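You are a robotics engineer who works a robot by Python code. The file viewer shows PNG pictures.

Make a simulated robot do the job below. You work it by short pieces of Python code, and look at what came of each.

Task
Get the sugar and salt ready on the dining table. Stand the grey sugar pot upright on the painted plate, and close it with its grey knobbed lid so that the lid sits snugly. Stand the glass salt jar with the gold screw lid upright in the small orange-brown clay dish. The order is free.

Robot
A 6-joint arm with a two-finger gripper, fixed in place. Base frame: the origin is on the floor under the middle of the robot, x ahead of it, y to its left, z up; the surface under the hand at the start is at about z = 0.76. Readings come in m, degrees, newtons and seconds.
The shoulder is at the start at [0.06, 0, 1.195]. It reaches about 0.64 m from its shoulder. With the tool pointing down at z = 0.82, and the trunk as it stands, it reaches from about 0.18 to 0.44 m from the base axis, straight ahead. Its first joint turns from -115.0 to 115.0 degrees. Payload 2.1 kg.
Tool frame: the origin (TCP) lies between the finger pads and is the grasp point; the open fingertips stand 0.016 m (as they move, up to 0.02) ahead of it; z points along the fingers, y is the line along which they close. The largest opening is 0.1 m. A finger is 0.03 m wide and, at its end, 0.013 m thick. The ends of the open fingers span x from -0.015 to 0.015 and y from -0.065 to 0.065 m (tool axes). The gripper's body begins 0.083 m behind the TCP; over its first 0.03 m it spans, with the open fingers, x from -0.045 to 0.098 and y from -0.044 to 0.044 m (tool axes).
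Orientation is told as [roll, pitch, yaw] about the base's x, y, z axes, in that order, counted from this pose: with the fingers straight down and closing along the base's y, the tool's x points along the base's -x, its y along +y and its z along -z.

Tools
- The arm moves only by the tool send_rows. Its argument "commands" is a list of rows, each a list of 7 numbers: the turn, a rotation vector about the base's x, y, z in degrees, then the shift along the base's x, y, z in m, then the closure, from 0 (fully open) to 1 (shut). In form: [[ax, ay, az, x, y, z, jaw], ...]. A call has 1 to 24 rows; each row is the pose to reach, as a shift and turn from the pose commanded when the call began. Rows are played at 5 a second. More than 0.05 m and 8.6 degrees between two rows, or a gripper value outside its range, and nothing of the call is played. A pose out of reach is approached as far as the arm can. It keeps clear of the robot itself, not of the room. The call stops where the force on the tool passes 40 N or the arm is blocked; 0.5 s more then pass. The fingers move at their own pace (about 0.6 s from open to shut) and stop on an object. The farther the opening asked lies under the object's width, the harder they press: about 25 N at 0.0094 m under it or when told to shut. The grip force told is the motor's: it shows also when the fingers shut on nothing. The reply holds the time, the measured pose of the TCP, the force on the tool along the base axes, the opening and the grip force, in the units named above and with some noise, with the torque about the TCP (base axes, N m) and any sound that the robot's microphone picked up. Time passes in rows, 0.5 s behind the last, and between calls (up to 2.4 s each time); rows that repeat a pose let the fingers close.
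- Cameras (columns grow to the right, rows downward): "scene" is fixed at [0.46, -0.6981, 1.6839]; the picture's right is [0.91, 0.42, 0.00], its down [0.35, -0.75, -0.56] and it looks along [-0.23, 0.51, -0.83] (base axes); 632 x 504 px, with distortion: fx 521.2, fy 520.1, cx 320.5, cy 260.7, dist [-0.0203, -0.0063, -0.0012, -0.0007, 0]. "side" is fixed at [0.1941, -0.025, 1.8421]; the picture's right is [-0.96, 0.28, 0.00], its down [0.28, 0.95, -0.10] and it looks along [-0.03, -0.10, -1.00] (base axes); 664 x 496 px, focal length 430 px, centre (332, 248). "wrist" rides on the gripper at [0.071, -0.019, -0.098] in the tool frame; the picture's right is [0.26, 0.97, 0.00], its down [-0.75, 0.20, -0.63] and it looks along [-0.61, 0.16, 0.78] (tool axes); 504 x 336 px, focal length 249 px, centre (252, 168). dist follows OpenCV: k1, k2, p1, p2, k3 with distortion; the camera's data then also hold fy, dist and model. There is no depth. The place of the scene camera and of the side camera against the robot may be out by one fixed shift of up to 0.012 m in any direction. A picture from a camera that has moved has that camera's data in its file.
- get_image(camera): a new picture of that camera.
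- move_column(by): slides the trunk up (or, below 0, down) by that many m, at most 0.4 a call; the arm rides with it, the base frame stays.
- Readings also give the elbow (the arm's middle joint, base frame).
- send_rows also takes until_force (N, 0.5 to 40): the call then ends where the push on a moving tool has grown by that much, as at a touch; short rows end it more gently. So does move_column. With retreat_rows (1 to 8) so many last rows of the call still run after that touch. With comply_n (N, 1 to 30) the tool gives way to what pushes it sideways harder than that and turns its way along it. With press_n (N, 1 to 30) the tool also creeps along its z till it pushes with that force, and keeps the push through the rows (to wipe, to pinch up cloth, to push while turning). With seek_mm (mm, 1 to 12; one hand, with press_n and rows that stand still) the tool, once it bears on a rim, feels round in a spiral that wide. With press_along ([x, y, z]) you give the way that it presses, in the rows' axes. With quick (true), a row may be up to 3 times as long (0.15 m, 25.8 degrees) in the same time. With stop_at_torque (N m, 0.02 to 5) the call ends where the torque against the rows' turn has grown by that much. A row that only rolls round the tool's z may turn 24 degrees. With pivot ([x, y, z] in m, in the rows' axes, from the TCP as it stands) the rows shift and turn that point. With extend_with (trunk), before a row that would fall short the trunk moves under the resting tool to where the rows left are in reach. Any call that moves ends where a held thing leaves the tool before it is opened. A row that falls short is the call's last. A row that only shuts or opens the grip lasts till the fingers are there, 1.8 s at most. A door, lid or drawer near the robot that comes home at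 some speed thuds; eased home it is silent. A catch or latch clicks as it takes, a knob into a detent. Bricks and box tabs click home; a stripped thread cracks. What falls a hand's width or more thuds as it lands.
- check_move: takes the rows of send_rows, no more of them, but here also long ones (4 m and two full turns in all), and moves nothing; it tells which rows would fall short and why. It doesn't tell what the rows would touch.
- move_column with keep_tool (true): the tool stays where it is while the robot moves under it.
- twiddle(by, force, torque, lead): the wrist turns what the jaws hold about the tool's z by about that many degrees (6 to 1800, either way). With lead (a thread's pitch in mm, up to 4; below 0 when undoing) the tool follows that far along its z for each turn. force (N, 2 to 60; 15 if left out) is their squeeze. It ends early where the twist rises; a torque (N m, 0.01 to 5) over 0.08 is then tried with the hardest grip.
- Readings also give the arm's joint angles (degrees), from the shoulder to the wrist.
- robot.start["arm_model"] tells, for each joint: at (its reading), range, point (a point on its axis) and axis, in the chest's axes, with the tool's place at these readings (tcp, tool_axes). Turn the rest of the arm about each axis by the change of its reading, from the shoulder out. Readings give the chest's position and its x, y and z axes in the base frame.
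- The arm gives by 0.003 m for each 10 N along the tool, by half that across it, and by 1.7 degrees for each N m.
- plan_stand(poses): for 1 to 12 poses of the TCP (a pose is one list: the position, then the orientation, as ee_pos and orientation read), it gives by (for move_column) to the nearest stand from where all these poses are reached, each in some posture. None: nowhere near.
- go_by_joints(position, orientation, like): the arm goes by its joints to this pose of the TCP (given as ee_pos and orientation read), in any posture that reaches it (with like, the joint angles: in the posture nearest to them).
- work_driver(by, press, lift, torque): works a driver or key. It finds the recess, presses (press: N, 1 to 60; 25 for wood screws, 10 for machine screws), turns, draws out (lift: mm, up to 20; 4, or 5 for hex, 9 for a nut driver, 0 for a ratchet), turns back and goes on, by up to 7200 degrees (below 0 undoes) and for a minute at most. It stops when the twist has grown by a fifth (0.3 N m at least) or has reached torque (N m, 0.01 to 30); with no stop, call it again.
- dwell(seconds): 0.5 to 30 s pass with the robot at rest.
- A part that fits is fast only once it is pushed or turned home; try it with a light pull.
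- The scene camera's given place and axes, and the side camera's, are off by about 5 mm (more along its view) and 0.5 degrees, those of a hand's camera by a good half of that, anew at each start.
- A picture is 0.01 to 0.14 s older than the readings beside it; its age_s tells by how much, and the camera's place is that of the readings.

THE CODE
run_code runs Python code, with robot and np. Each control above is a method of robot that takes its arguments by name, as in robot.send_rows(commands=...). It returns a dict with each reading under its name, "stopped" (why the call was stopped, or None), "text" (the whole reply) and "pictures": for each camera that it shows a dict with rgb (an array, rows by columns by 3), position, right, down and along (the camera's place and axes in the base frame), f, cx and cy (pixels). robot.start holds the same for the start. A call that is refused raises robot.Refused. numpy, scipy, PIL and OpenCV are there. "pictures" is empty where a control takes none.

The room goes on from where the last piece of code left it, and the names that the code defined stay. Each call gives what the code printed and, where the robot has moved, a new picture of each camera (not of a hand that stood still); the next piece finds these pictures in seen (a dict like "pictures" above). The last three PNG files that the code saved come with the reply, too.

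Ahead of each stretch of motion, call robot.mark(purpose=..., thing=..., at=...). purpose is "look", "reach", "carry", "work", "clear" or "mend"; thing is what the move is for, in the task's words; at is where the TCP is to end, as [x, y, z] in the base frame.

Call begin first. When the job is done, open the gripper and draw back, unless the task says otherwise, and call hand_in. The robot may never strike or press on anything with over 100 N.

Request:
begin()

```text
The code runs in /workdir/runs/start0.
time_s: 0.0
ee_pos: [0.1683, -0.2841, 1.1093]
orientation: [0.0, 0.1, 0.0]
ft_force: [-0.8, -1.3, 0.4]
wrist_torque: [0.02, -0.03, -0.03]
finger_gap: 0.0999
grip_force: 0.1
joint angles: [69.2, 21.9, 0.0, 92.6, 0.0, 65.5, -69.2]
elbow: [0.101, -0.1024, 1.3887]
trunk travel left (down, up): [-0.83, 0.16]
chest position: [-0.0003, -0.0, 1.1956]
chest axes: [[1.0, 0.0, 0.0], [0.0, 1.0, 0.0], [0.0, 0.0, 1.0]]
at 0 s; pictures: scene, wrist, side
```

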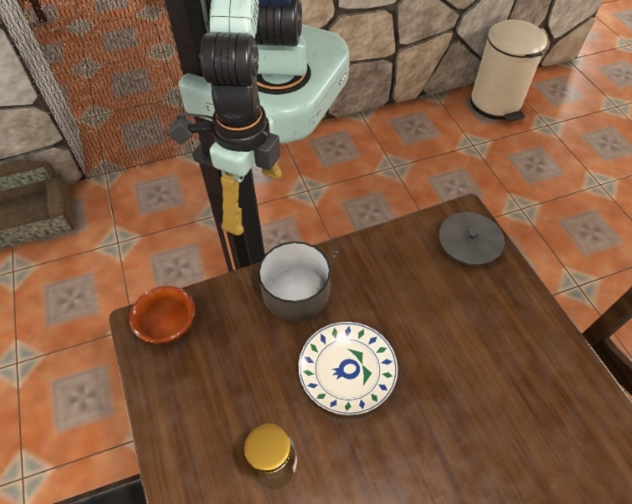

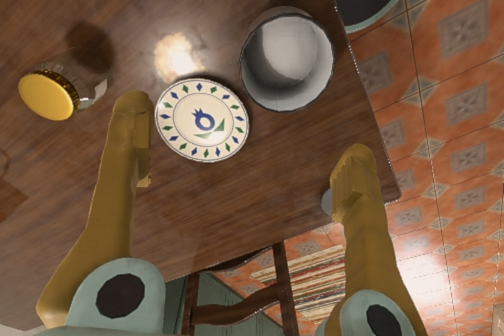

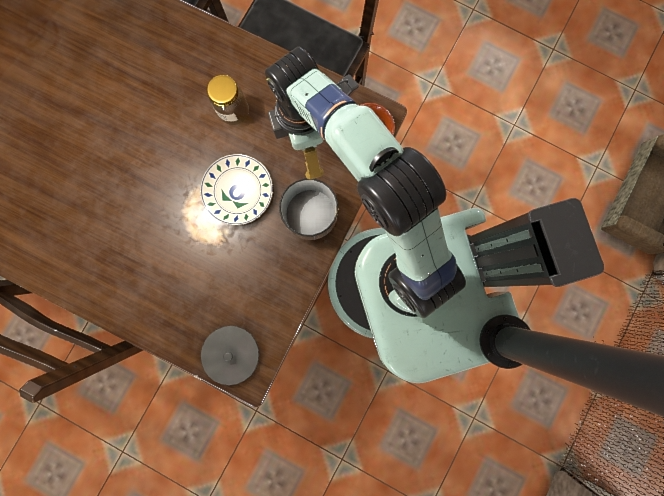

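```python
import cv2, json
from PIL import Image
S=robot.start
for k,v in S.items():
    if k not in('pictures',): print(k, v)
P=S['pictures']
for c in P:
    print(c,{k:v for k,v in P[c].items() if k!='rgb'})
def save(c,name,box=None,s=3):
    im=Image.fromarray(np.asarray(c['rgb']).astype(np.uint8))
    if box: im=im.crop(box)
    im=im.resize((im.width*s,im.height*s),Image.BICUBIC); im.save(name)
save(P['scene'],'a.png',(100,180,540,504),3)
save(P['side'],'b.png',(170,50,430,410),4)
save(P['wrist'],'c.png',None,3)
```

```text
stopped None
text time_s: 0.0
ee_pos: [0.1683, -0.2841, 1.1093]
orientation: [0.0, 0.1, 0.0]
ft_force: [-0.8, -1.3, 0.4]
wrist_torque: [0.02, -0.03, -0.03]
finger_gap: 0.0999
grip_force: 0.1
joint angles: [69.2, 21.9, 0.0, 92.6, 0.0, 65.5, -69.2]
elbow: [0.101, -0.1024, 1.3887]
trunk travel left (down, up): [-0.83, 0.16]
chest position: [-0.0003, -0.0, 1.1956]
chest axes: [[1.0, 0.0, 0.0], [0.0, 1.0, 0.0], [0.0, 0.0, 1.0]]
time_s 0.0
ee_pos [0.1683, -0.2841, 1.1093]
orientation [0.0, 0.1, 0.0]
ft_force [-0.8, -1.3, 0.4]
wrist_torque [0.02, -0.03, -0.03]
finger_gap 0.0999
grip_force 0.1
joint angles [69.2, 21.9, 0.0, 92.6, 0.0, 65.5, -69.2]
elbow [0.101, -0.1024, 1.3887]
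trunk travel left (down, up) [-0.83, 0.16]
chest position [-0.0003, -0.0, 1.1956]
chest axes [[1.0, 0.0, 0.0], [0.0, 1.0, 0.0], [0.0, 0.0, 1.0]]
arm_model {'at': [69.16, 21.91, 0.0, 92.62, -0.01, 65.48, -69.17], 'range': [[-112.0, 112.0], [-18.0, 155.0], [0.0, 0.0], [2.0, 147.0], [-164.0, 164.0], [-115.0, 115.0], [-172.0, 172.0]], 'point': [[0.06, 0.0, -0.1], [0.06, 0.0, 0.0], [0.0687, -0.0229, 0.0608], [0.0989, -0.1022, 0.1915], [0.1242, -0.1687, 0.192], [0.1686, -0.2852, 0.1351], [0.1686, -0.2852, 0.0651]], 'axis': [[0.0, 0.0, -1.0], [0.9346, 0.3557, 0.0], [0.0, 0.0, 0.0], [0.9346, 0.3557, 0.0], [0.3236, -0.8503, -0.4151], [0.9346, 0.3557, -0.0001], [-0.0001, 0.0001, -1.0]], 'slides': [False, False, False, False, False, False, False], 'tcp': [0.1685, -0.2852, -0.0849], 'tool_axes': [[-1.0, -0.0001, 0.0001], [-0.0001, 1.0, 0.0001], [-0.0001, 0.0001, -1.0]]}
scene {'position': array([ 0.46  , -0.6981,  1.6839]), 'right': array([0.9072, 0.4207, 0.    ]), 'down': array([ 0.3493, -0.7533, -0.5572]), 'along': array([-0.2344,  0.5055, -0.8304]), 'f': 521.2, 'cx': 320.5, 'cy': 260.7, 'fy': 520.1, 'dist': array([-0.0203, -0.0063, -0.0012, -0.0007,  0.    ]), 'model': 'radial', 'age_s': 0.015}
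wrist {'position': array([ 0.098, -0.304,  1.208]), 'right': array([-0.2585,  0.966 , -0.0013]), 'down': array([0.7491, 0.2013, 0.6311]), 'along': array([ 0.61  ,  0.1622, -0.7757]), 'f': 249.1, 'cx': 252.0, 'cy': 168.0, 'age_s': 0.023}
side {'position': array([ 0.1941, -0.025 ,  1.8421]), 'right': array([-0.9592,  0.2826,  0.    ]), 'down': array([ 0.2812,  0.9545, -0.0993]), 'along': array([-0.0281, -0.0953, -0.9951]), 'f': 430.3, 'cx': 332.0, 'cy': 248.0, 'age_s': 0.031}
at 0 s; pictures: a.png, b.png, c.png
```

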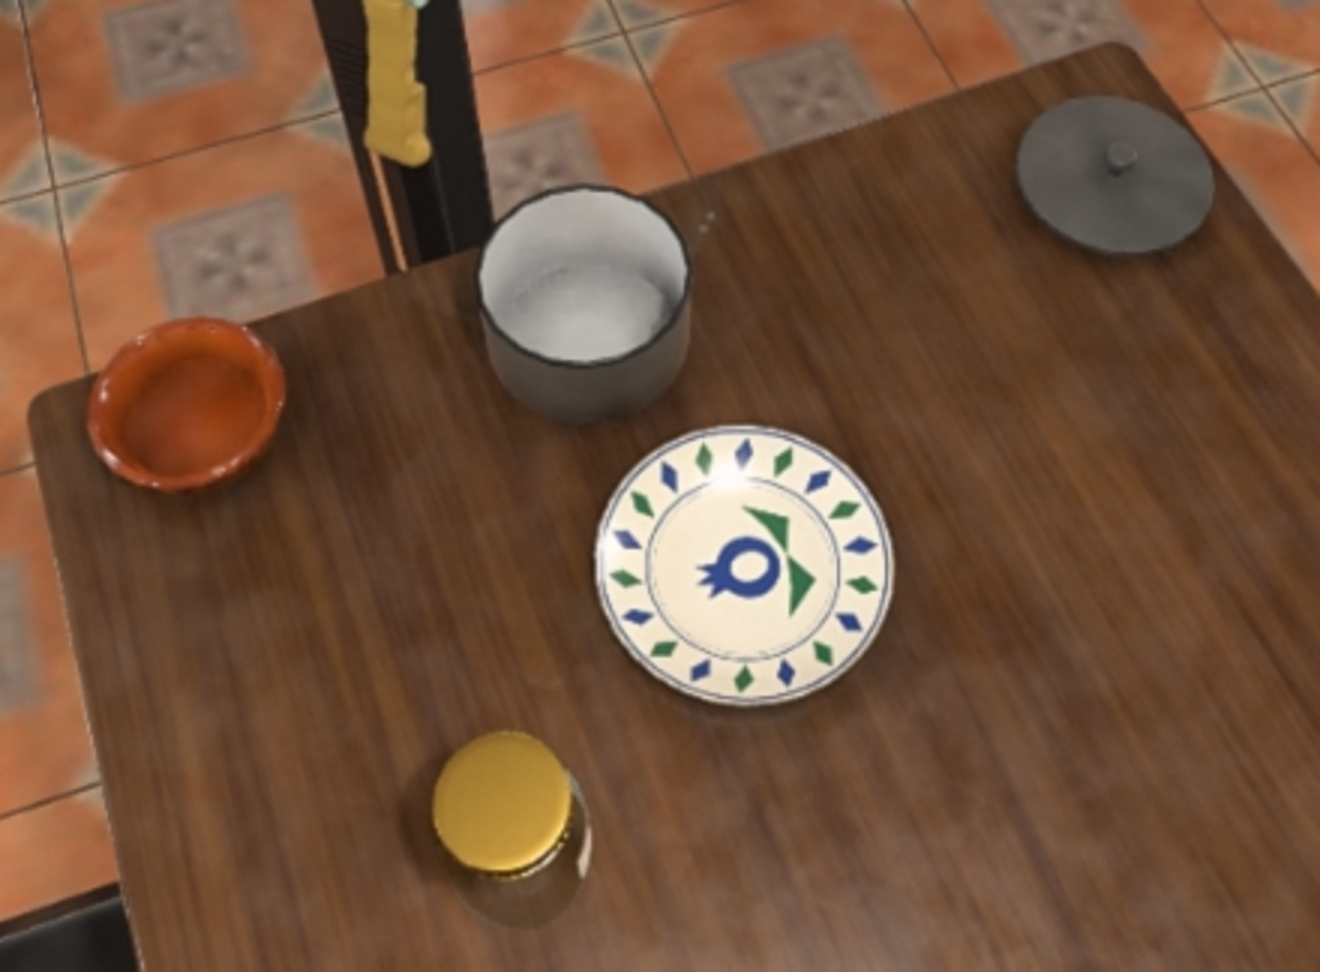

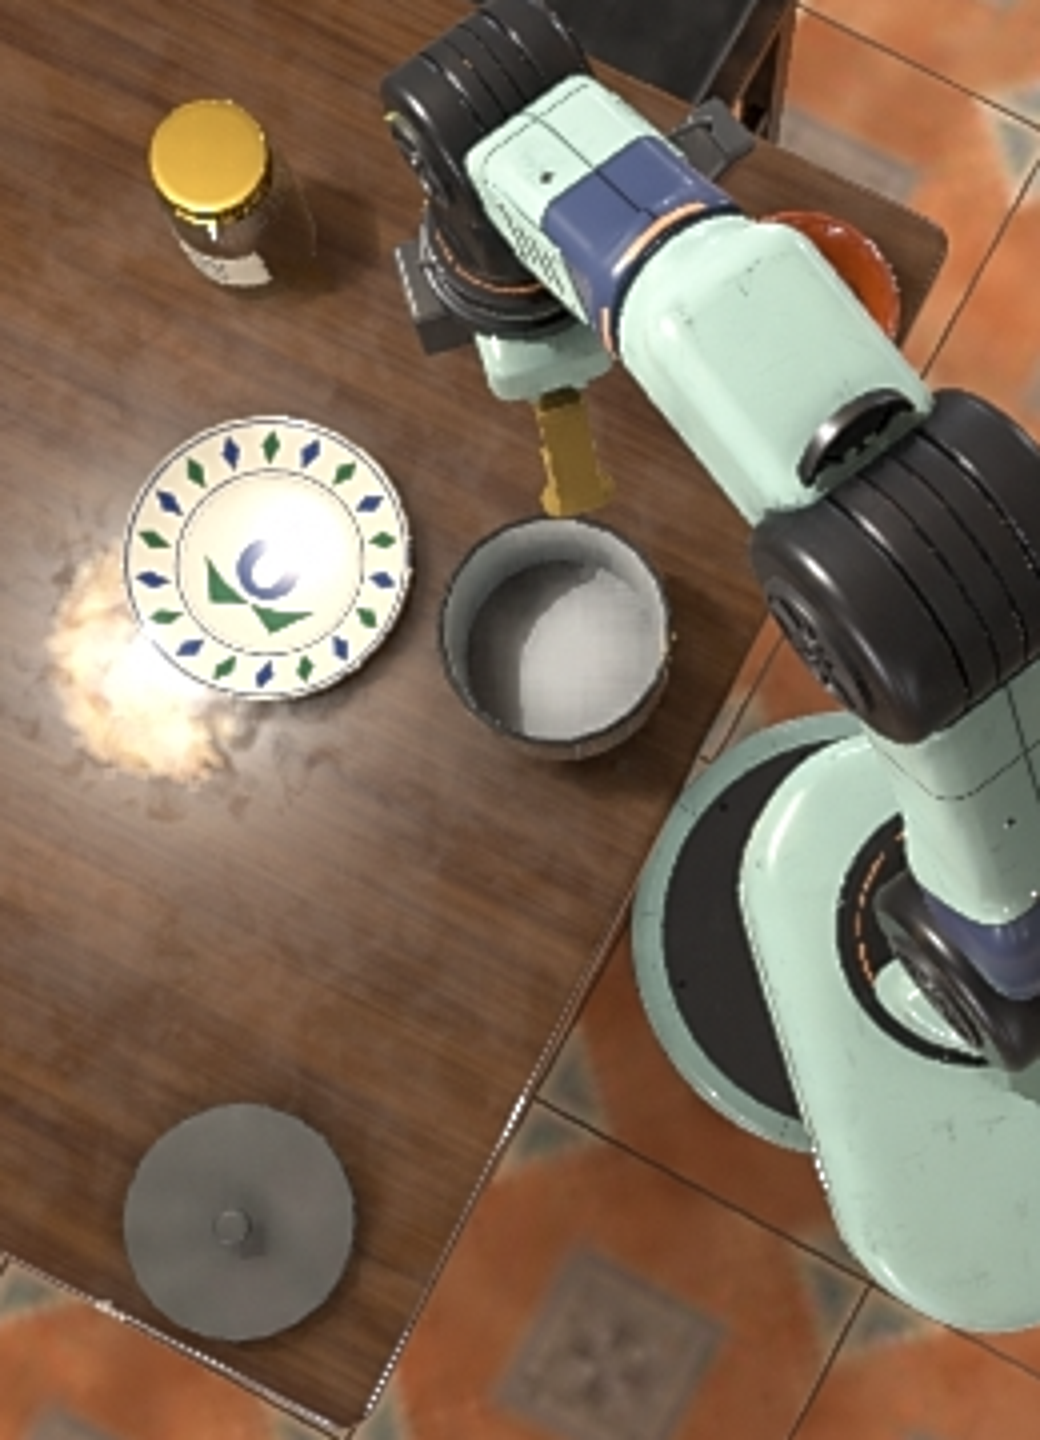

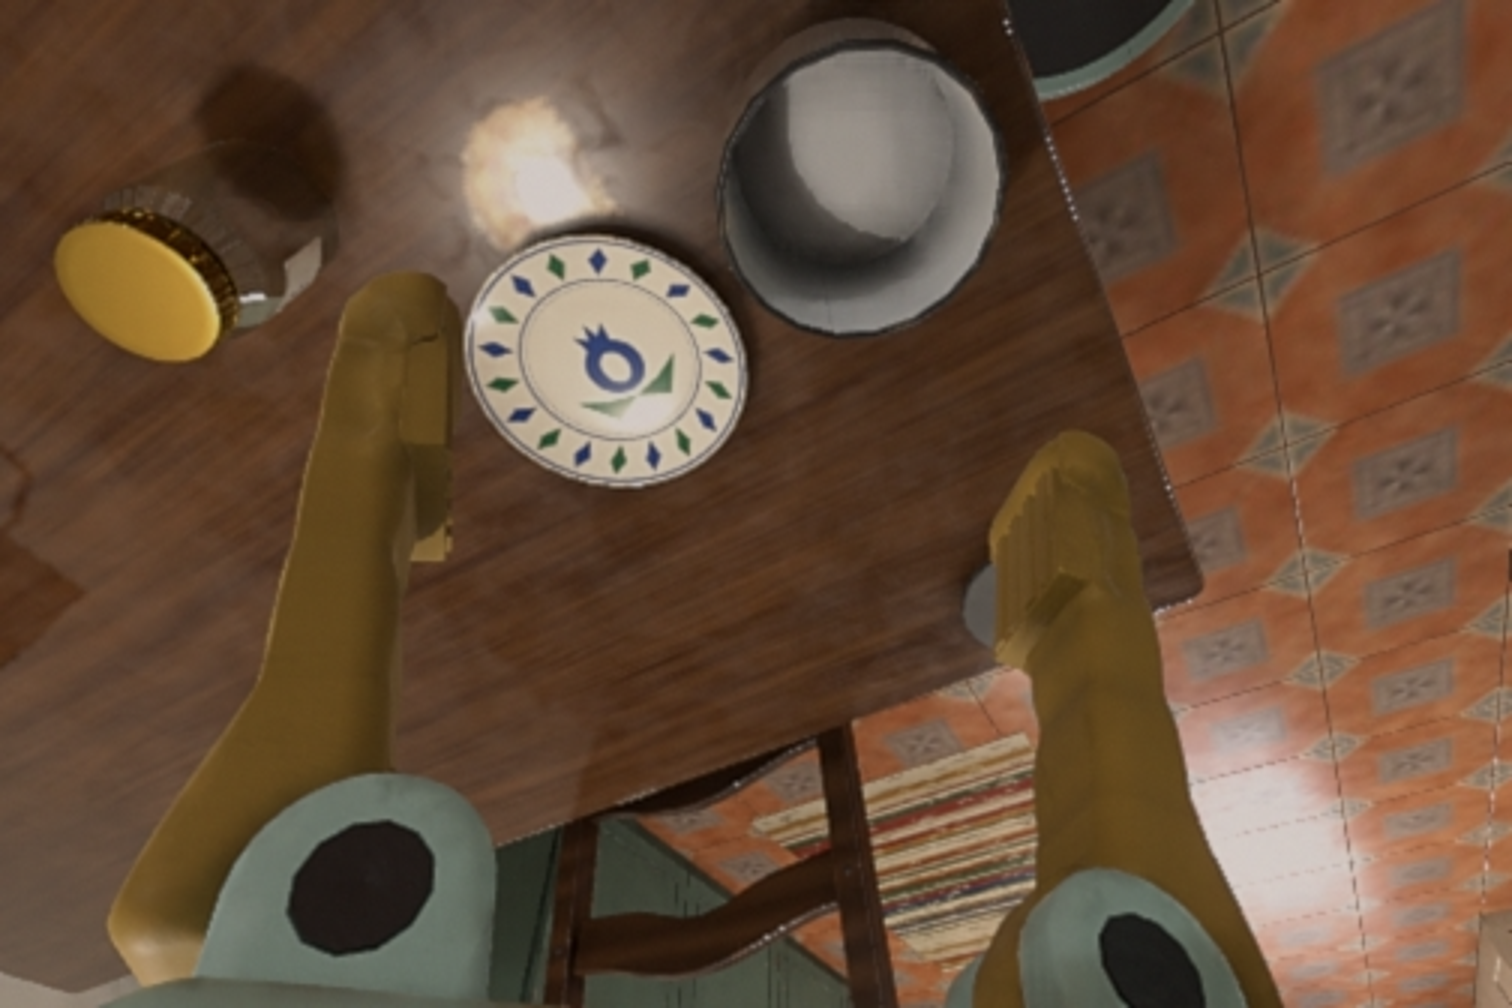

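```python
from scipy.optimize import least_squares
from scipy.spatial.transform import Rotation as Rot
from scipy.ndimage import map_coordinates, gaussian_filter
def K(c): return np.array([[c['f'],0,c['cx']],[0,c.get('fy',c['f']),c['cy']],[0,0,1.]])
def D(c): return np.array(c.get('dist',np.zeros(5)),float)
def Rm(c): return np.array([c['right'],c['down'],c['along']],float)
def proj(c,X):
    X=np.atleast_2d(np.array(X,float))
    Y=(X-c['position'])@Rm(c).T
    uv,_=cv2.projectPoints(Y.reshape(-1,1,3),np.zeros(3),np.zeros(3),K(c),D(c))
    return uv.reshape(-1,2)
def ray(c,uv):
    p=cv2.undistortPoints(np.array(uv,float).reshape(-1,1,2),K(c),D(c)).reshape(-1,2)
    d=np.c_[p,np.ones(len(p))]@Rm(c)
    return d/np.linalg.norm(d,axis=1)[:,None]
def onz(c,uv,z):
    d=ray(c,uv); o=np.array(c['position']); return o+d*((z-o[2])/d[:,2])[:,None]
def tri(obs):
    A=np.zeros((3,3));b=np.zeros(3)
    for c,uv in obs:
        d=ray(c,uv)[0];M=np.eye(3)-np.outer(d,d);A+=M;b+=M@c['position']
    X=np.linalg.solve(A,b)
    return X,[np.round(proj(c,X)[0]-uv,1) for c,uv in obs]
np.set_printoptions(precision=4,suppress=True,linewidth=150)
sc,sd,wr=P['scene'],P['side'],P['wrist']
A=lambda x,y:np.array([100+x/3,180+y/3]); B=lambda x,y:np.array([170+x/4,50+y/4]); C=lambda x,y:np.array([x/3,y/3])
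print('plate',tri([(sc,A(744,569)),(sd,B(268,563)),(wr,C(609,358))]))
print('pot rim',tri([(sc,A(584,274)),(sd,B(556,632)),(wr,C(861,188))]))
print('jar top',tri([(sc,A(502,801)),(sd,B(209,155)),(wr,C(137,291))]))
print('knob',tri([(sc,A(1122,153)),(sd,B(231,1226))]))
print('corner',tri([(sc,A(1123,44)),(sd,B(357,1428)),(wr,C(1200,593))]))
print('corner2',tri([(sc,A(33,398)),(sd,B(944,235))]))
print('green tip',tri([(sc,A(742,507)),(sd,B(316,617)),(wr,C(673,354))]))
print('green tip',tri([(sc,A(790,617)),(sd,B(205,554)),(wr,C(581,406))]))
print('dish',onz(sc,A(187,404),0.79))
```

```text
plate (array([ 0.3524, -0.3379,  0.7638]), [array([ 1.4, -0.1]), array([ 0.9, -0.4]), array([-0.4, -0. ])])
pot rim (array([ 0.189 , -0.2282,  0.8406]), [array([0.8, 0.4]), array([ 0.7, -0.6]), array([0.4, 0.6])])
jar top (array([ 0.306 , -0.5466,  0.88  ]), [array([ 2.6, -0.4]), array([0.6, 0.3]), array([-3.2, -1.8])])
knob (array([0.4761, 0.0538, 0.7921]), [array([ 0.6, -0. ]), array([ 0.5, -0.3])])
corner (array([0.4487, 0.1935, 0.7514]), [array([0.6, 0.1]), array([-1.5, -0.9]), array([ 1.9, -1. ])])
corner2 (array([-0.1273, -0.426 ,  0.7593]), [array([1.1, 0.2]), array([ 0.6, -0.6])])
green tip (array([ 0.3349, -0.2977,  0.7636]), [array([ 1.9, -1. ]), array([-0.3, -0.9]), array([-0. , -1.7])])
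green tip (array([ 0.3904, -0.3536,  0.7664]), [array([ 1.8, -1.1]), array([ 0.4, -0. ]), array([-1.4, -1.1])])
dish [[-0.0168 -0.3971  0.79  ]]
at 0 s; pictures: none, as the robot has not moved
```

```python
def avg(cam,n=6):
    ims=[];c=None
    for i in range(n):
        r=robot.get_image(camera=cam); c=r['pictures'][cam]; ims.append(np.asarray(c['rgb'],float))
    c=dict(c); c['rgb']=np.mean(ims,0); return c
sc0,sd0,wr0=avg('scene'),avg('side'),avg('wrist')
print({k:v for k,v in wr0.items() if k!='rgb'})
def circ(x,y,z,r,n=90):
    t=np.linspace(0,2*np.pi,n,endpoint=False); return np.c_[x+r*np.cos(t),y+r*np.sin(t),np.full(n,z)]
def crop(c,ctr,half,s,curves=(),gamma=1.0):
    u,v=proj(c,ctr)[0]; u=int(u);v=int(v)
    a=np.clip(np.asarray(c['rgb'],float)/255,0,1)**gamma*255
    im=Image.fromarray(a.astype(np.uint8)).crop((u-half,v-half,u+half,v+half)).resize((2*half*s,2*half*s),Image.BICUBIC)
    im=np.array(im)
    cols=[(255,0,0),(0,255,0),(0,255,255),(255,0,255),(255,255,0)]
    for i,cu in enumerate(curves):
        for p in (proj(c,cu)-[u-half,v-half])*s:
            cv2.circle(im,(int(round(p[0])),int(round(p[1]))),1,cols[i%5],-1)
    print('crop origin',u-half,v-half,'scale',s)
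    return im
def row(ims,name): Image.fromarray(np.hstack(ims)).save(name)
row([crop(c,[0.189,-0.228,0.81],h,s,gamma=0.6) for c,h,s in((sc0,50,6),(sd0,50,6),(wr0,60,5))],'a.png')
row([crop(c,[0.306,-0.546,0.83],h,s,gamma=0.6) for c,h,s in((sc0,50,6),(sd0,50,6),(wr0,60,5))],'b.png')
row([crop(sc0,[0.476,0.054,0.78],50,6,gamma=0.6),crop(sd0,[0.476,0.054,0.78],50,6,gamma=0.6),crop(sc0,[-0.017,-0.397,0.78],50,6,gamma=0.6)],'c.png')
```

```text
{'position': array([ 0.098, -0.304,  1.208]), 'right': array([-0.2585,  0.966 , -0.0013]), 'down': array([0.7491, 0.2013, 0.6311]), 'along': array([ 0.61  ,  0.1622, -0.7757]), 'f': 249.1, 'cx': 252.0, 'cy': 168.0, 'age_s': 0.023}
crop origin 246 230 scale 6
crop origin 260 159 scale 6
crop origin 225 -3 scale 5
crop origin 222 404 scale 6
crop origin 178 48 scale 6
crop origin 4 22 scale 5
crop origin 423 184 scale 6
crop origin 179 305 scale 6
crop origin 113 267 scale 6
at 0 s; pictures: a.png, b.png, c.png
```

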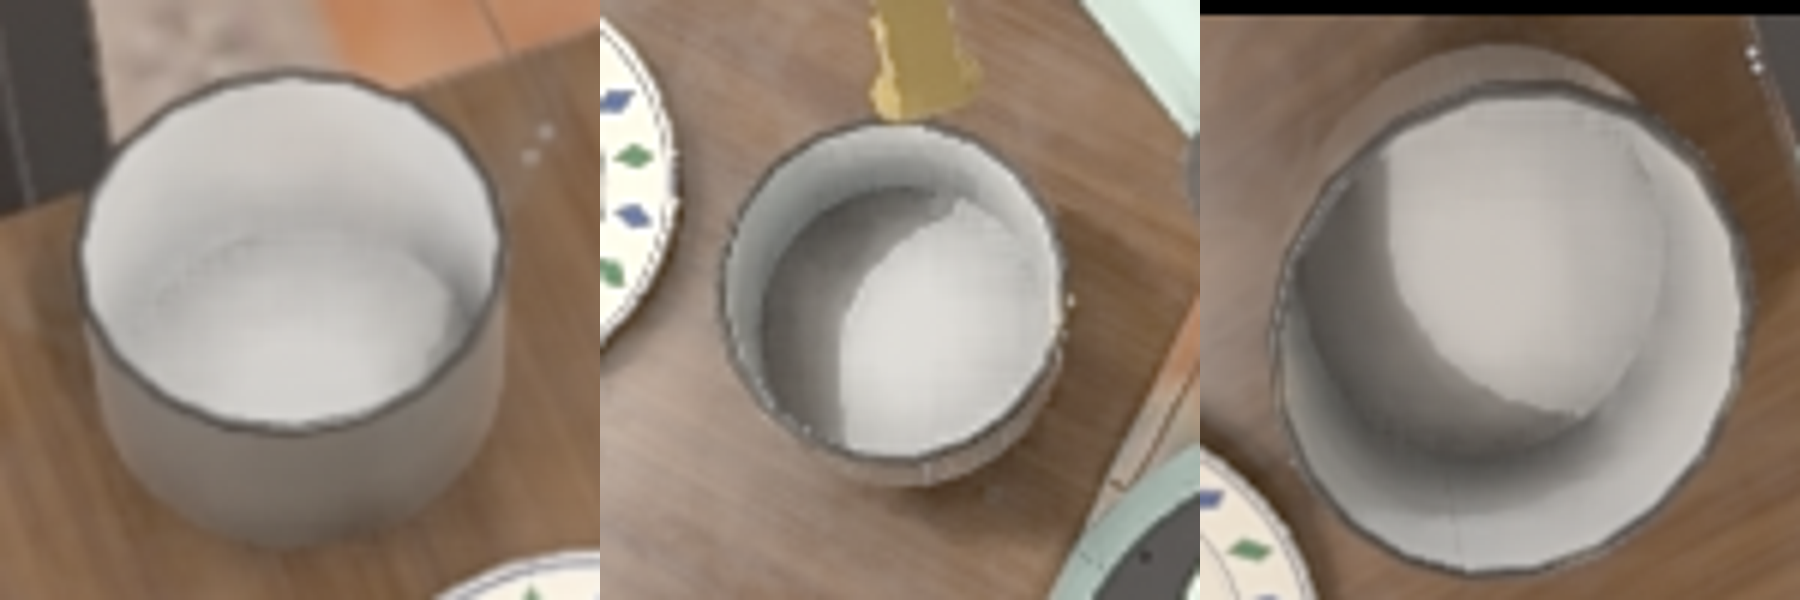

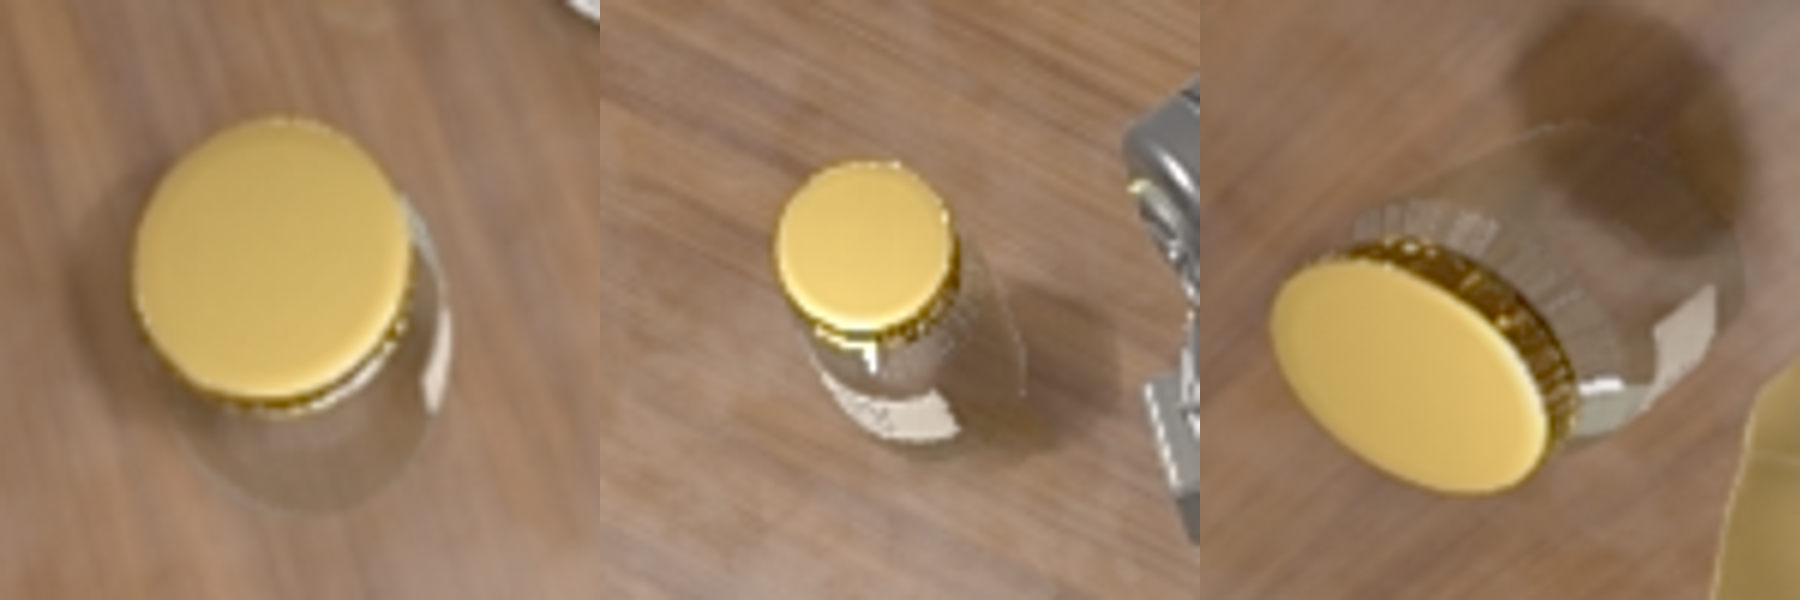

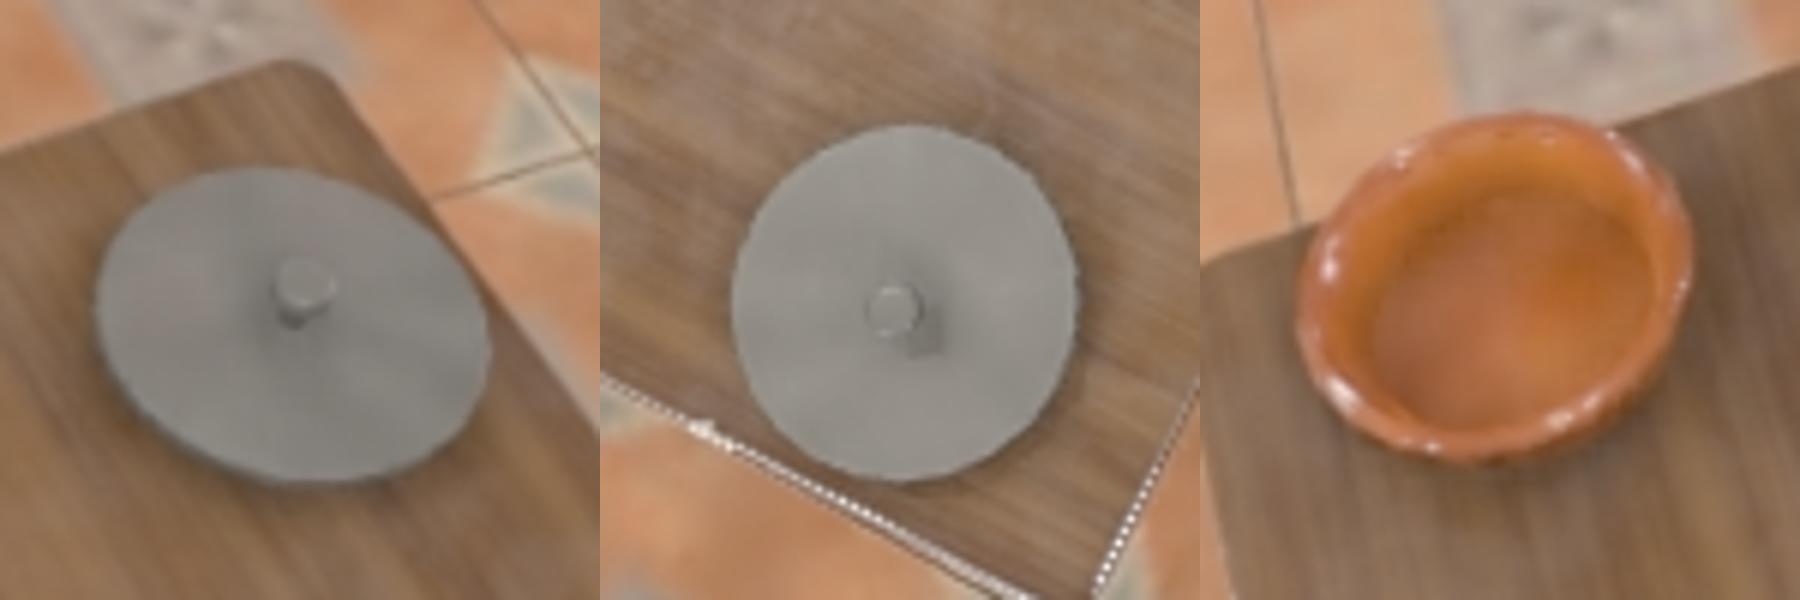

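```python
def pts(org,s,L,dx=0): return np.array([[org[0]+(x-dx)/s,org[1]+y/s] for x,y in L])
def fitc(obs,x0,fixz=None):
    def res(p):
        z=p[2] if fixz is None else fixz
        out=[]
        for c,uv in obs:
            X=onz(c,uv,z); out.append(np.hypot(X[:,0]-p[0],X[:,1]-p[1])-p[3])
        return np.concatenate(out)*1000
    r=least_squares(res,x0,loss='soft_l1',f_scale=0.5); p=r.x.copy()
    if fixz is not None:p[2]=fixz
    return p,np.sqrt(np.mean(res(r.x)**2))
def edges(c,p,w=0.005,n=72,mode='abs',chan=None,sel=None):
    im=np.asarray(c['rgb'],float)
    out=[]
    rs=np.linspace(-w,w,41)
    for t in np.linspace(0,2*np.pi,n,endpoint=False):
        if sel is not None and not sel(np.degrees(t)): continue
        X=np.c_[p[0]+(p[3]+rs)*np.cos(t),p[1]+(p[3]+rs)*np.sin(t),np.full(41,p[2])]
        uv=proj(c,X)
        if uv.min()<2 or uv[:,0].max()>im.shape[1]-2 or uv[:,1].max()>im.shape[0]-2: continue
        v=np.array([map_coordinates(im[:,:,k],[uv[:,1]-.5,uv[:,0]-.5],order=1) for k in range(3)])
        g=np.gradient(gaussian_filter(v,(0,2),mode='nearest'),axis=1)
        if mode=='abs': sco=np.linalg.norm(g,axis=0)
        else:
            ch=np.ones(3) if chan is None else np.array(chan,float)
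            sco=ch@g*(-1 if mode=='fall' else 1)
        i=np.argmax(sco)
        if 0<i<40: out.append(uv[i])
    return np.array(out)
def multi(name,cams,p0,**k):
    p=np.array(p0)
    for it in range(2):
        obs=[(c,edges(c,p,**k)) for c in cams]
        p,e=fitc(obs,p)
    print(name,p,round(e,2))
    for o in obs: print('   ',fitc([o],p,fixz=p[2]))
    return p,obs
pot,o_pot=multi('pot inner',[sc0,sd0,wr0],[0.189,-0.228,0.84,0.064],mode='fall')
plate,o_plate=multi('plate',[sc0,sd0,wr0],[0.352,-0.338,0.772,0.091],mode='fall',w=0.007)
jar,o_jar=multi('jar',[sc0,sd0,wr0],[0.306,-0.546,0.88,0.034],mode='fall',w=0.006)
lid,o_lid=multi('lid',[sc0,sd0],[0.476,0.054,0.765,0.07],mode='fall',chan=[-1,0,1.5],w=0.006)
```

```text
pot inner [ 0.1906 -0.2289  0.8463  0.0652] 2.1
    (array([ 0.1883, -0.2305,  0.8463,  0.0651]), np.float64(0.5275935079996453))
    (array([ 0.191 , -0.228 ,  0.8463,  0.0653]), np.float64(1.3850080004568528))
    (array([ 0.1938, -0.2286,  0.8463,  0.0648]), np.float64(2.6925011926861053))
plate [ 0.3507 -0.3367  0.7833  0.0894] 2.79
    (array([ 0.3498, -0.3401,  0.7833,  0.0911]), np.float64(1.5110120484643634))
    (array([ 0.3491, -0.3354,  0.7833,  0.0883]), np.float64(1.5992361896351566))
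    (array([ 0.3537, -0.3349,  0.7833,  0.0897]), np.float64(1.2505976474679963))
jar [ 0.3069 -0.5461  0.8817  0.034 ] 2.91
    (array([ 0.3029, -0.5486,  0.8817,  0.0342]), np.float64(0.8661895705263352))
    (array([ 0.3073, -0.5465,  0.8817,  0.0341]), np.float64(0.5536289261808961))
    (array([ 0.3092, -0.5414,  0.8817,  0.0336]), np.float64(0.2898807468906215))
lid [0.4768 0.0543 0.7688 0.0709] 1.33
    (array([0.4754, 0.0535, 0.7688, 0.0713]), np.float64(0.7663576615464371))
    (array([0.4782, 0.0547, 0.7688, 0.0707]), np.float64(0.49958042496053945))
at 0 s; pictures: none, as the robot has not moved
```

```python
zt=0.757
ims=[]
for c,h,s,p in((sc0,50,6,(0.3029,-0.5486)),(sd0,50,6,(0.3073,-0.5465)),(wr0,60,5,(0.3092,-0.5414))):
    ims.append(crop(c,[0.306,-0.546,0.83],h,s,[circ(*p,0.8817,0.034),circ(*p,0.866,0.034),circ(*p,0.845,0.039),circ(*p,zt+0.003,0.039)],gamma=0.6))
row(ims,'a.png')
row([crop(sc0,[0.168,-0.284,1.2],90,5,[np.array([wr0['position']]),np.array([S['ee_pos']])],gamma=0.6),crop(sd0,[0.168,-0.284,1.2],75,6,[np.array([wr0['position']]),np.array([S['ee_pos']])],gamma=0.6)],'b.png')
dsc=pts((113,267),6,[(1298,320),(1325,225),(1400,148),(1530,111),(1620,130),(1680,205),(1692,270),(1660,355),(1580,425),(1470,460),(1380,445),(1320,392)],1200)
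dsd=np.array([B(*p) for p in[(765,219),(800,211),(840,220),(875,245),(895,280),(899,320)]])
print(fitc([(sc0,dsc),(sd0,dsd)],[-0.017,-0.397,0.79,0.06]))
for z in(0.78,0.79,0.8):print(fitc([(sc0,dsc)],[-0.017,-0.397,0.79,0.06],z),fitc([(sd0,dsd)],[-0.017,-0.397,0.79,0.06],z))
print('platform',tri([(sc0,[346,48]),(sd0,[395,374])]))
for z in (1.0,1.06):
    X=onz(sd0,[[356,268],[366,240],[378,365],[415,382],[480,368],[440,218],[483,210]],z);print(X, X[:,:2]@[0.732,-0.681])
print(onz(sd0,[[260,406],[330,262],[406,112]],zt)[:,:2]@[0.732,-0.681])
row([crop(sc0,[-0.017,-0.397,0.78],50,8,[circ(-0.017,-0.397,0.79,0.063),circ(-0.017,-0.397,0.79,0.055),circ(-0.017,-0.397,0.763,0.048)],gamma=0.6),crop(sc0,[0.03,0,1.05],100,4,gamma=0.7)],'c.png')
```

```text
crop origin 222 404 scale 6
crop origin 178 48 scale 6
crop origin 4 22 scale 5
crop origin 160 60 scale 5
crop origin 225 49 scale 6
(array([-0.0185, -0.3942,  0.7889,  0.0628]), np.float64(1.5731799518033927))
(array([-0.0237, -0.3917,  0.78  ,  0.064 ]), np.float64(0.7070314372211417)) (array([-0.0178, -0.3978,  0.78  ,  0.0626]), np.float64(0.3241591694279471))
(array([-0.0184, -0.3951,  0.79  ,  0.0633]), np.float64(0.699209496959345)) (array([-0.0158, -0.3943,  0.79  ,  0.062 ]), np.float64(0.3210074257366935))
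(array([-0.013 , -0.3985,  0.8   ,  0.0626]), np.float64(0.691381911221001)) (array([-0.0138, -0.3908,  0.8   ,  0.0614]), np.float64(0.3178583638834012))
platform (array([0.1276, 0.1422, 1.0787]), [array([1.3, 0.1]), array([ 1.1, -0.9])])
[[ 0.1364 -0.0546  1.    ]
 [ 0.1016 -0.1019  1.    ]
 [ 0.1495  0.1352  1.    ]
 [ 0.0911  0.1855  1.    ]
 [-0.0361  0.1957  1.    ]
 [-0.0517 -0.1025  1.    ]
 [-0.1385 -0.0937  1.    ]] [ 0.137   0.1438  0.0173 -0.0597 -0.1597  0.0319 -0.0376]
[[ 0.1405 -0.0525  1.06  ]
 [ 0.1082 -0.0964  1.06  ]
 [ 0.1526  0.1238  1.06  ]
 [ 0.0984  0.1705  1.06  ]
 [-0.0197  0.18    1.06  ]
 [-0.0342 -0.097   1.06  ]
 [-0.1148 -0.0888  1.06  ]] [ 0.1386  0.1449  0.0274 -0.0441 -0.137   0.041  -0.0236]
[0.1916 0.1961 0.1939]
crop origin 113 267 scale 8
crop origin 169 -11 scale 4
at 0 s; pictures: a.png, b.png, c.png
```

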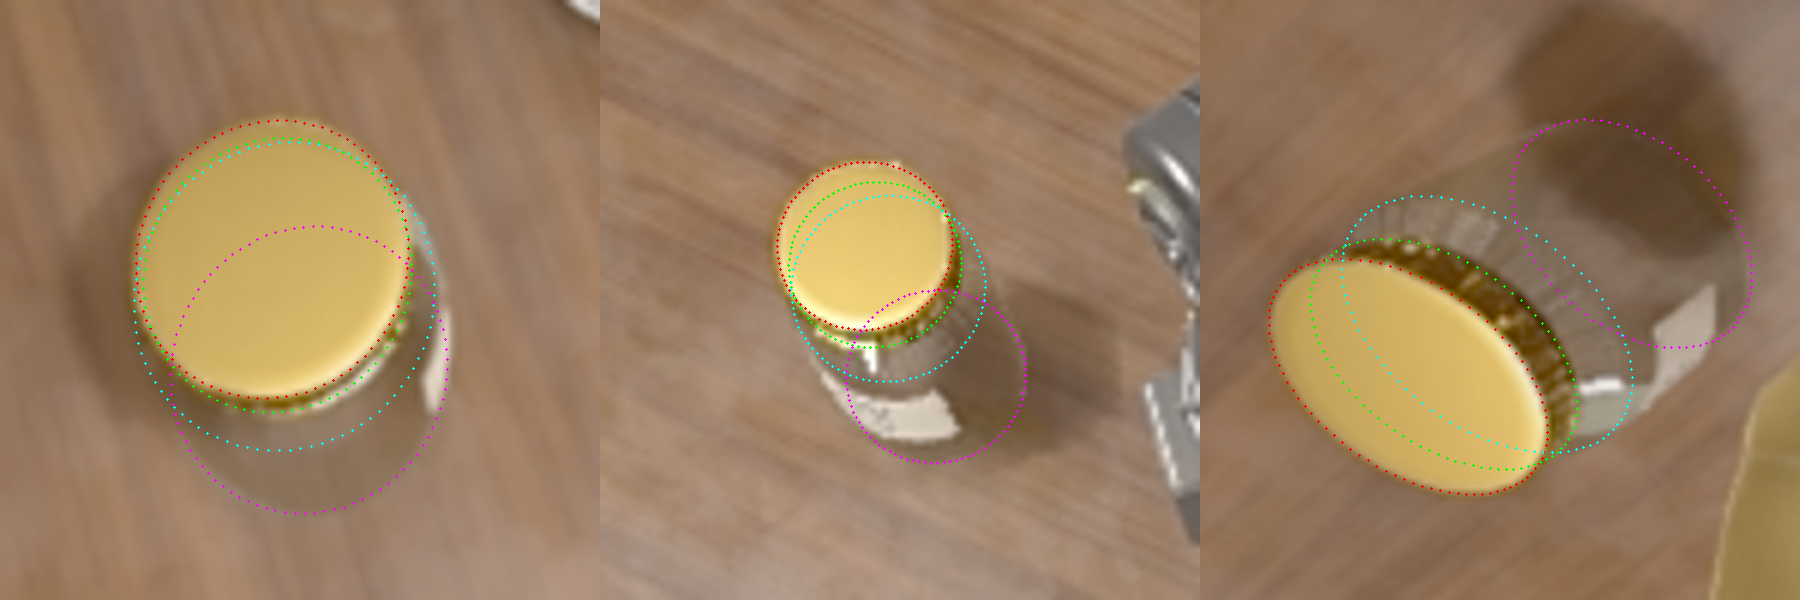

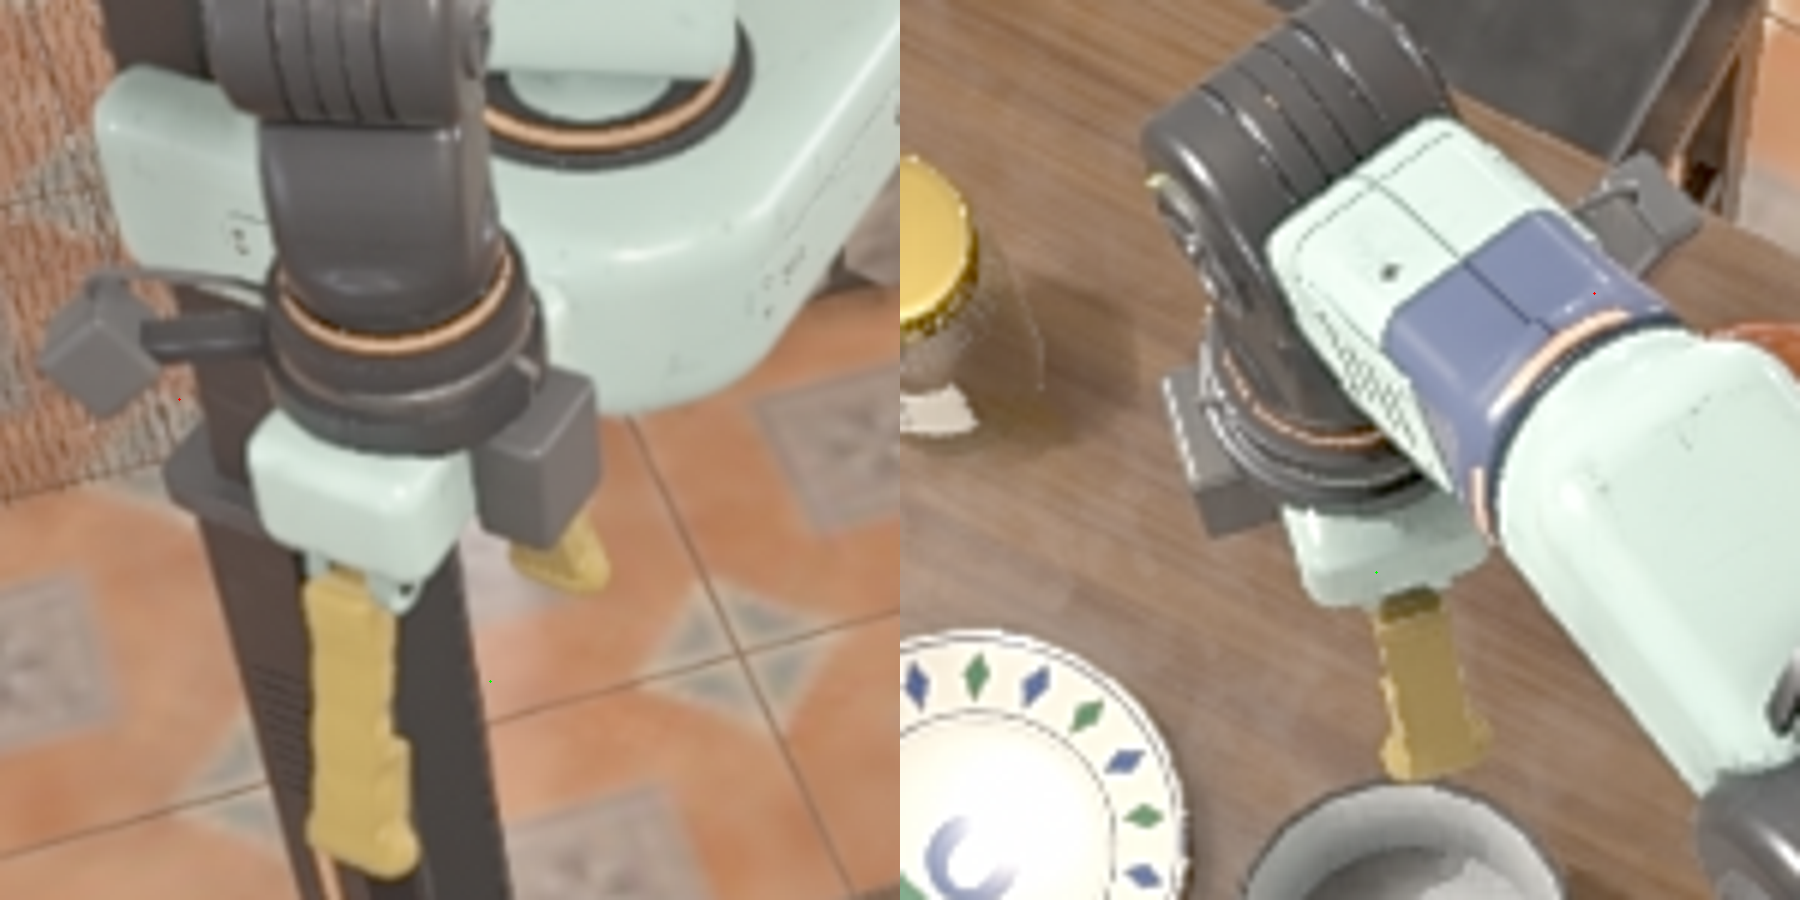

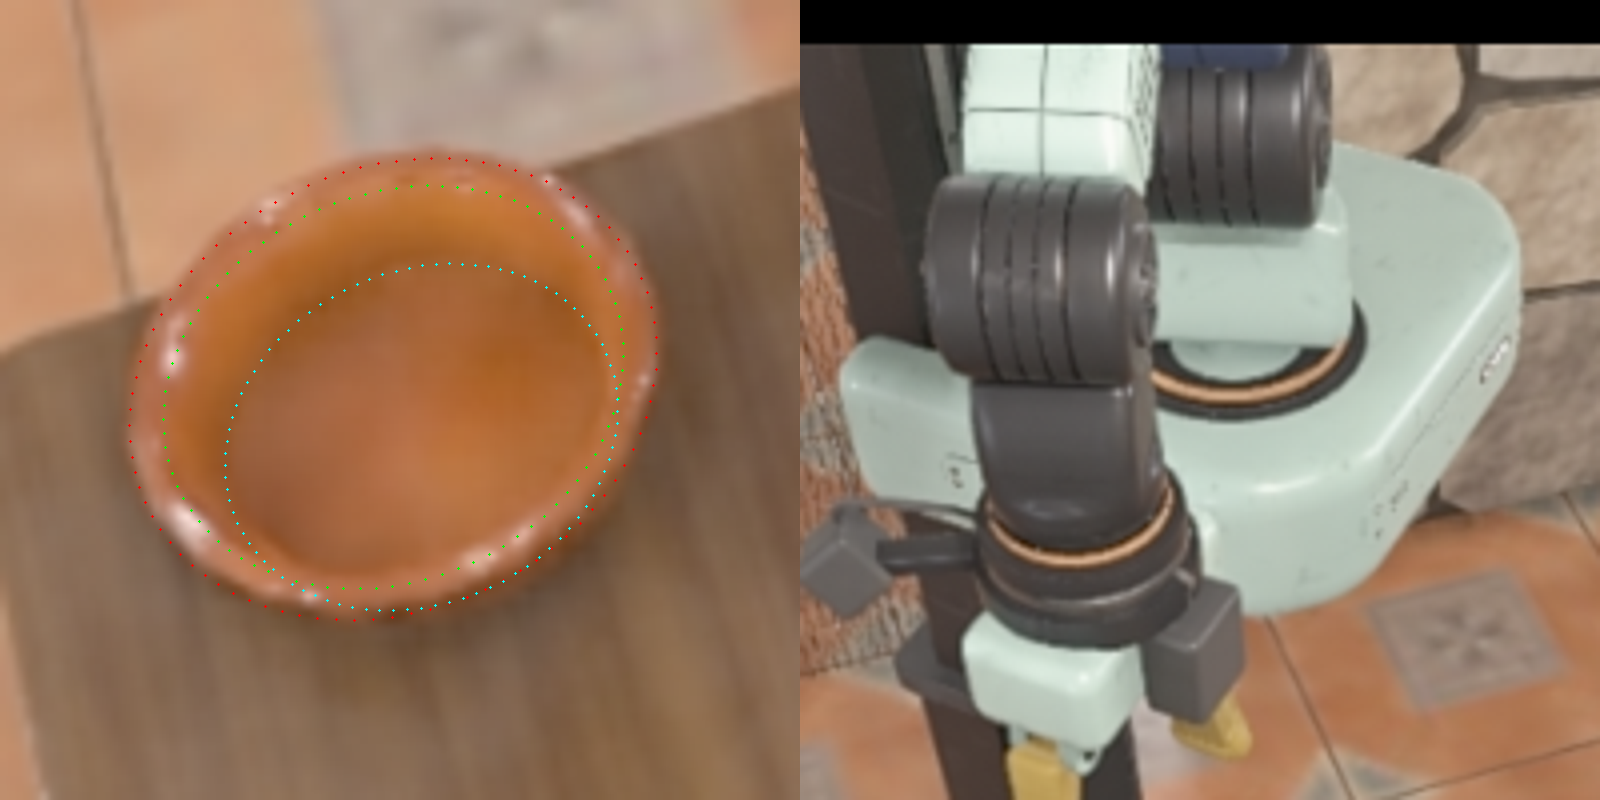

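```python
R0=np.diag([-1.,1,-1])
def Rof(o): return Rot.from_euler('xyz',o,degrees=True).as_matrix()@R0
def oof(R): return Rot.from_matrix(R@R0).as_euler('xyz',degrees=True)
tcp0=np.array(S['ee_pos']);Rt0=Rof(S['orientation'])
X,e=tri([(sc0,[180,130]),(sd0,[350,84])]);print('cam body',(X-tcp0)@Rt0,e, np.linalg.norm(X-sc0['position'])/521*22)
X,e=tri([(sc0,[160+535/5,60+455/5]),(sd0,[225+(1222-900)/6,49+450/6])]);print('box',(X-tcp0)@Rt0,e)
SH=np.array([0.06,0.])
def az(p): return np.degrees(np.arctan2(p[1]-SH[1],p[0]-SH[0]))
jarp=np.array([0.307,-0.5455]);dishp=np.array([-0.016,-0.394]);potp=np.array([0.191,-0.228]);platep=np.array([0.352,-0.337]);lidp=np.array([0.477,0.054])
for th in(56,58,60,62,65):
    R=Rof([0,-th,az(jarp)]);T=np.r_[jarp,0.828]
    W=T-R[:,2]*0.22
    print(th,'wrist r',np.hypot(*(W[:2]-SH)),W[2],'cam',T+R@[0.098,-0.03,-0.09],T+R@[0.115,-0.03,-0.115])
poses=[[*jarp,0.828,0,-60,az(jarp)],[*jarp,0.89,0,-60,az(jarp)],[*dishp,0.834,0,-60,az(dishp)],[*dishp,0.90,0,-60,az(dishp)],[*lidp,0.79,0,-20,az(lidp)],[*platep,0.885,0,-20,az(platep)],[*platep,0.93,0,-20,az(platep)]]
print(robot.plan_stand(poses=[list(map(float,p)) for p in poses])['text'])
print(robot.plan_stand(poses=[list(map(float,p)) for p in poses[:1]])['text'])
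```

```text
cam body [ 0.0863 -0.0282 -0.1163] [array([-0.9, -0.2]), array([-0.5,  0.6])] 0.029901108804450113
box [-0.0299 -0.0049 -0.1059] [array([1.8, 0.3]), array([ 1.1, -1. ])]
56 wrist r 0.41642660526271263 0.9510224387635643 cam [ 0.2263 -0.44    0.7971] [ 0.2138 -0.4124  0.797 ]
58 wrist r 0.41224429007040814 0.9445822381313049 cam [ 0.2268 -0.441   0.7926] [ 0.2143 -0.4135  0.7914]
60 wrist r 0.4082892823922454 0.9380000000000001 cam [ 0.2273 -0.4422  0.7881] [ 0.2149 -0.4148  0.7859]
62 wrist r 0.40456640079585793 0.931283743812896 cam [ 0.2279 -0.4436  0.7837] [ 0.2155 -0.4162  0.7805]
65 wrist r 0.3994271580767589 0.9209760175829538 cam [ 0.2289 -0.4458  0.7772] [ 0.2166 -0.4187  0.7724]
by: None
by: None
at 0 s; pictures: scene, wrist, side
```

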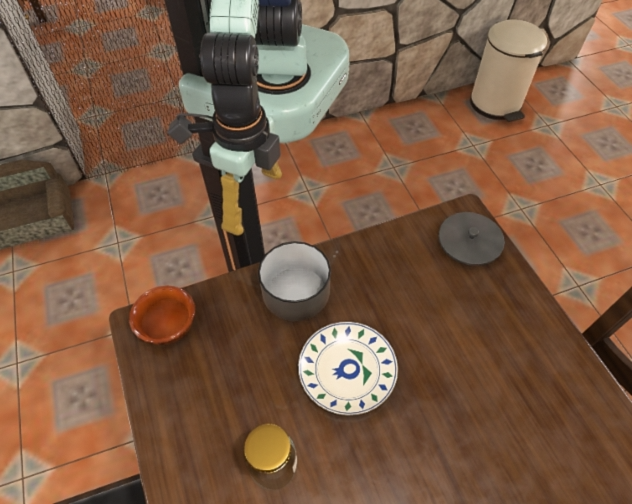

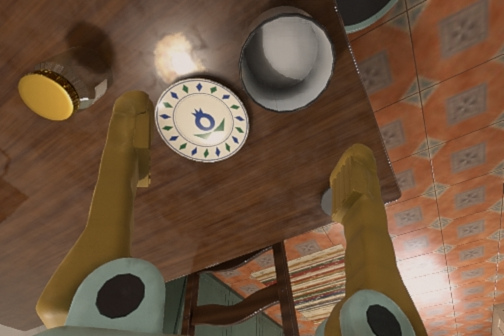

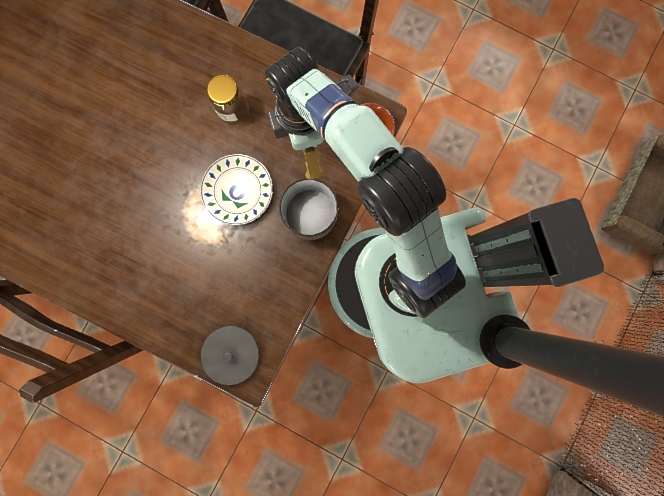

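```python
def ps(L): return robot.plan_stand(poses=[list(map(float,p)) for p in L])['text']
for th in(62,65,68,72,76,80,85,90):
    print(th,[ps([[*jarp,z,0,-th,az(jarp)]]) for z in(0.828,0.87)])
for th in(0,10,20,30,40):
    print('lid',th,ps([[*lidp,0.79,0,-th,az(lidp)]]),ps([[*platep,0.885,0,-th,az(platep)]]))
for th in(60,70,80):print('dish',th,ps([[*dishp,0.834,0,-th,az(dishp)]]))
cmd={'p':np.array([0.1685,-0.2852,1.1105]),'R':R0.copy()}
def rowof(p,R,j,base=None):
    b=base or cmd
    return [*map(float,Rot.from_matrix(R@b['R'].T).as_rotvec(degrees=True)),*map(float,np.array(p)-b['p']),float(j)]
for dz in(0.2,0.26):
  for th in (60,66):
    print(dz,th,robot.check_move(commands=[rowof(np.r_[jarp,0.828+dz],Rof([0,-th,az(jarp)]),0)])['text'])
```

```text
62 ['by: None', 'by: None']
65 ['by: -0.3', 'by: -0.2']
68 ['by: -0.3', 'by: -0.2']
72 ['by: -0.3', 'by: -0.2']
76 ['by: -0.3', 'by: -0.3']
80 ['by: -0.3', 'by: -0.3']
85 ['by: -0.3', 'by: -0.3']
90 ['by: -0.4', 'by: -0.3']
lid 0 by: None by: None
lid 10 by: -0.2 by: None
lid 20 by: -0.2 by: -0.1
lid 30 by: -0.1 by: -0.1
lid 40 by: -0.1 by: 0.0
dish 60 by: 0.0
dish 70 by: -0.1
dish 80 by: -0.1
0.2 60 every row is in reach
0.2 66 would fall short: row 1 (row 1: joint 4 at its end (1 is at the shoulder); short by 0.016 m and 5.0 degrees; another posture of the arm reaches the last pose; with extend_with the robot looks for a place from which the rows are in reach)
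0.26 60 every row is in reach
0.26 66 would fall short: row 1 (row 1: joint 4 at its end (1 is at the shoulder); short by 0.007 m and 3.0 degrees; another posture of the arm reaches the last pose; with extend_with the robot looks for a place from which the rows are in reach)
at 0 s; pictures: scene, wrist, side
```

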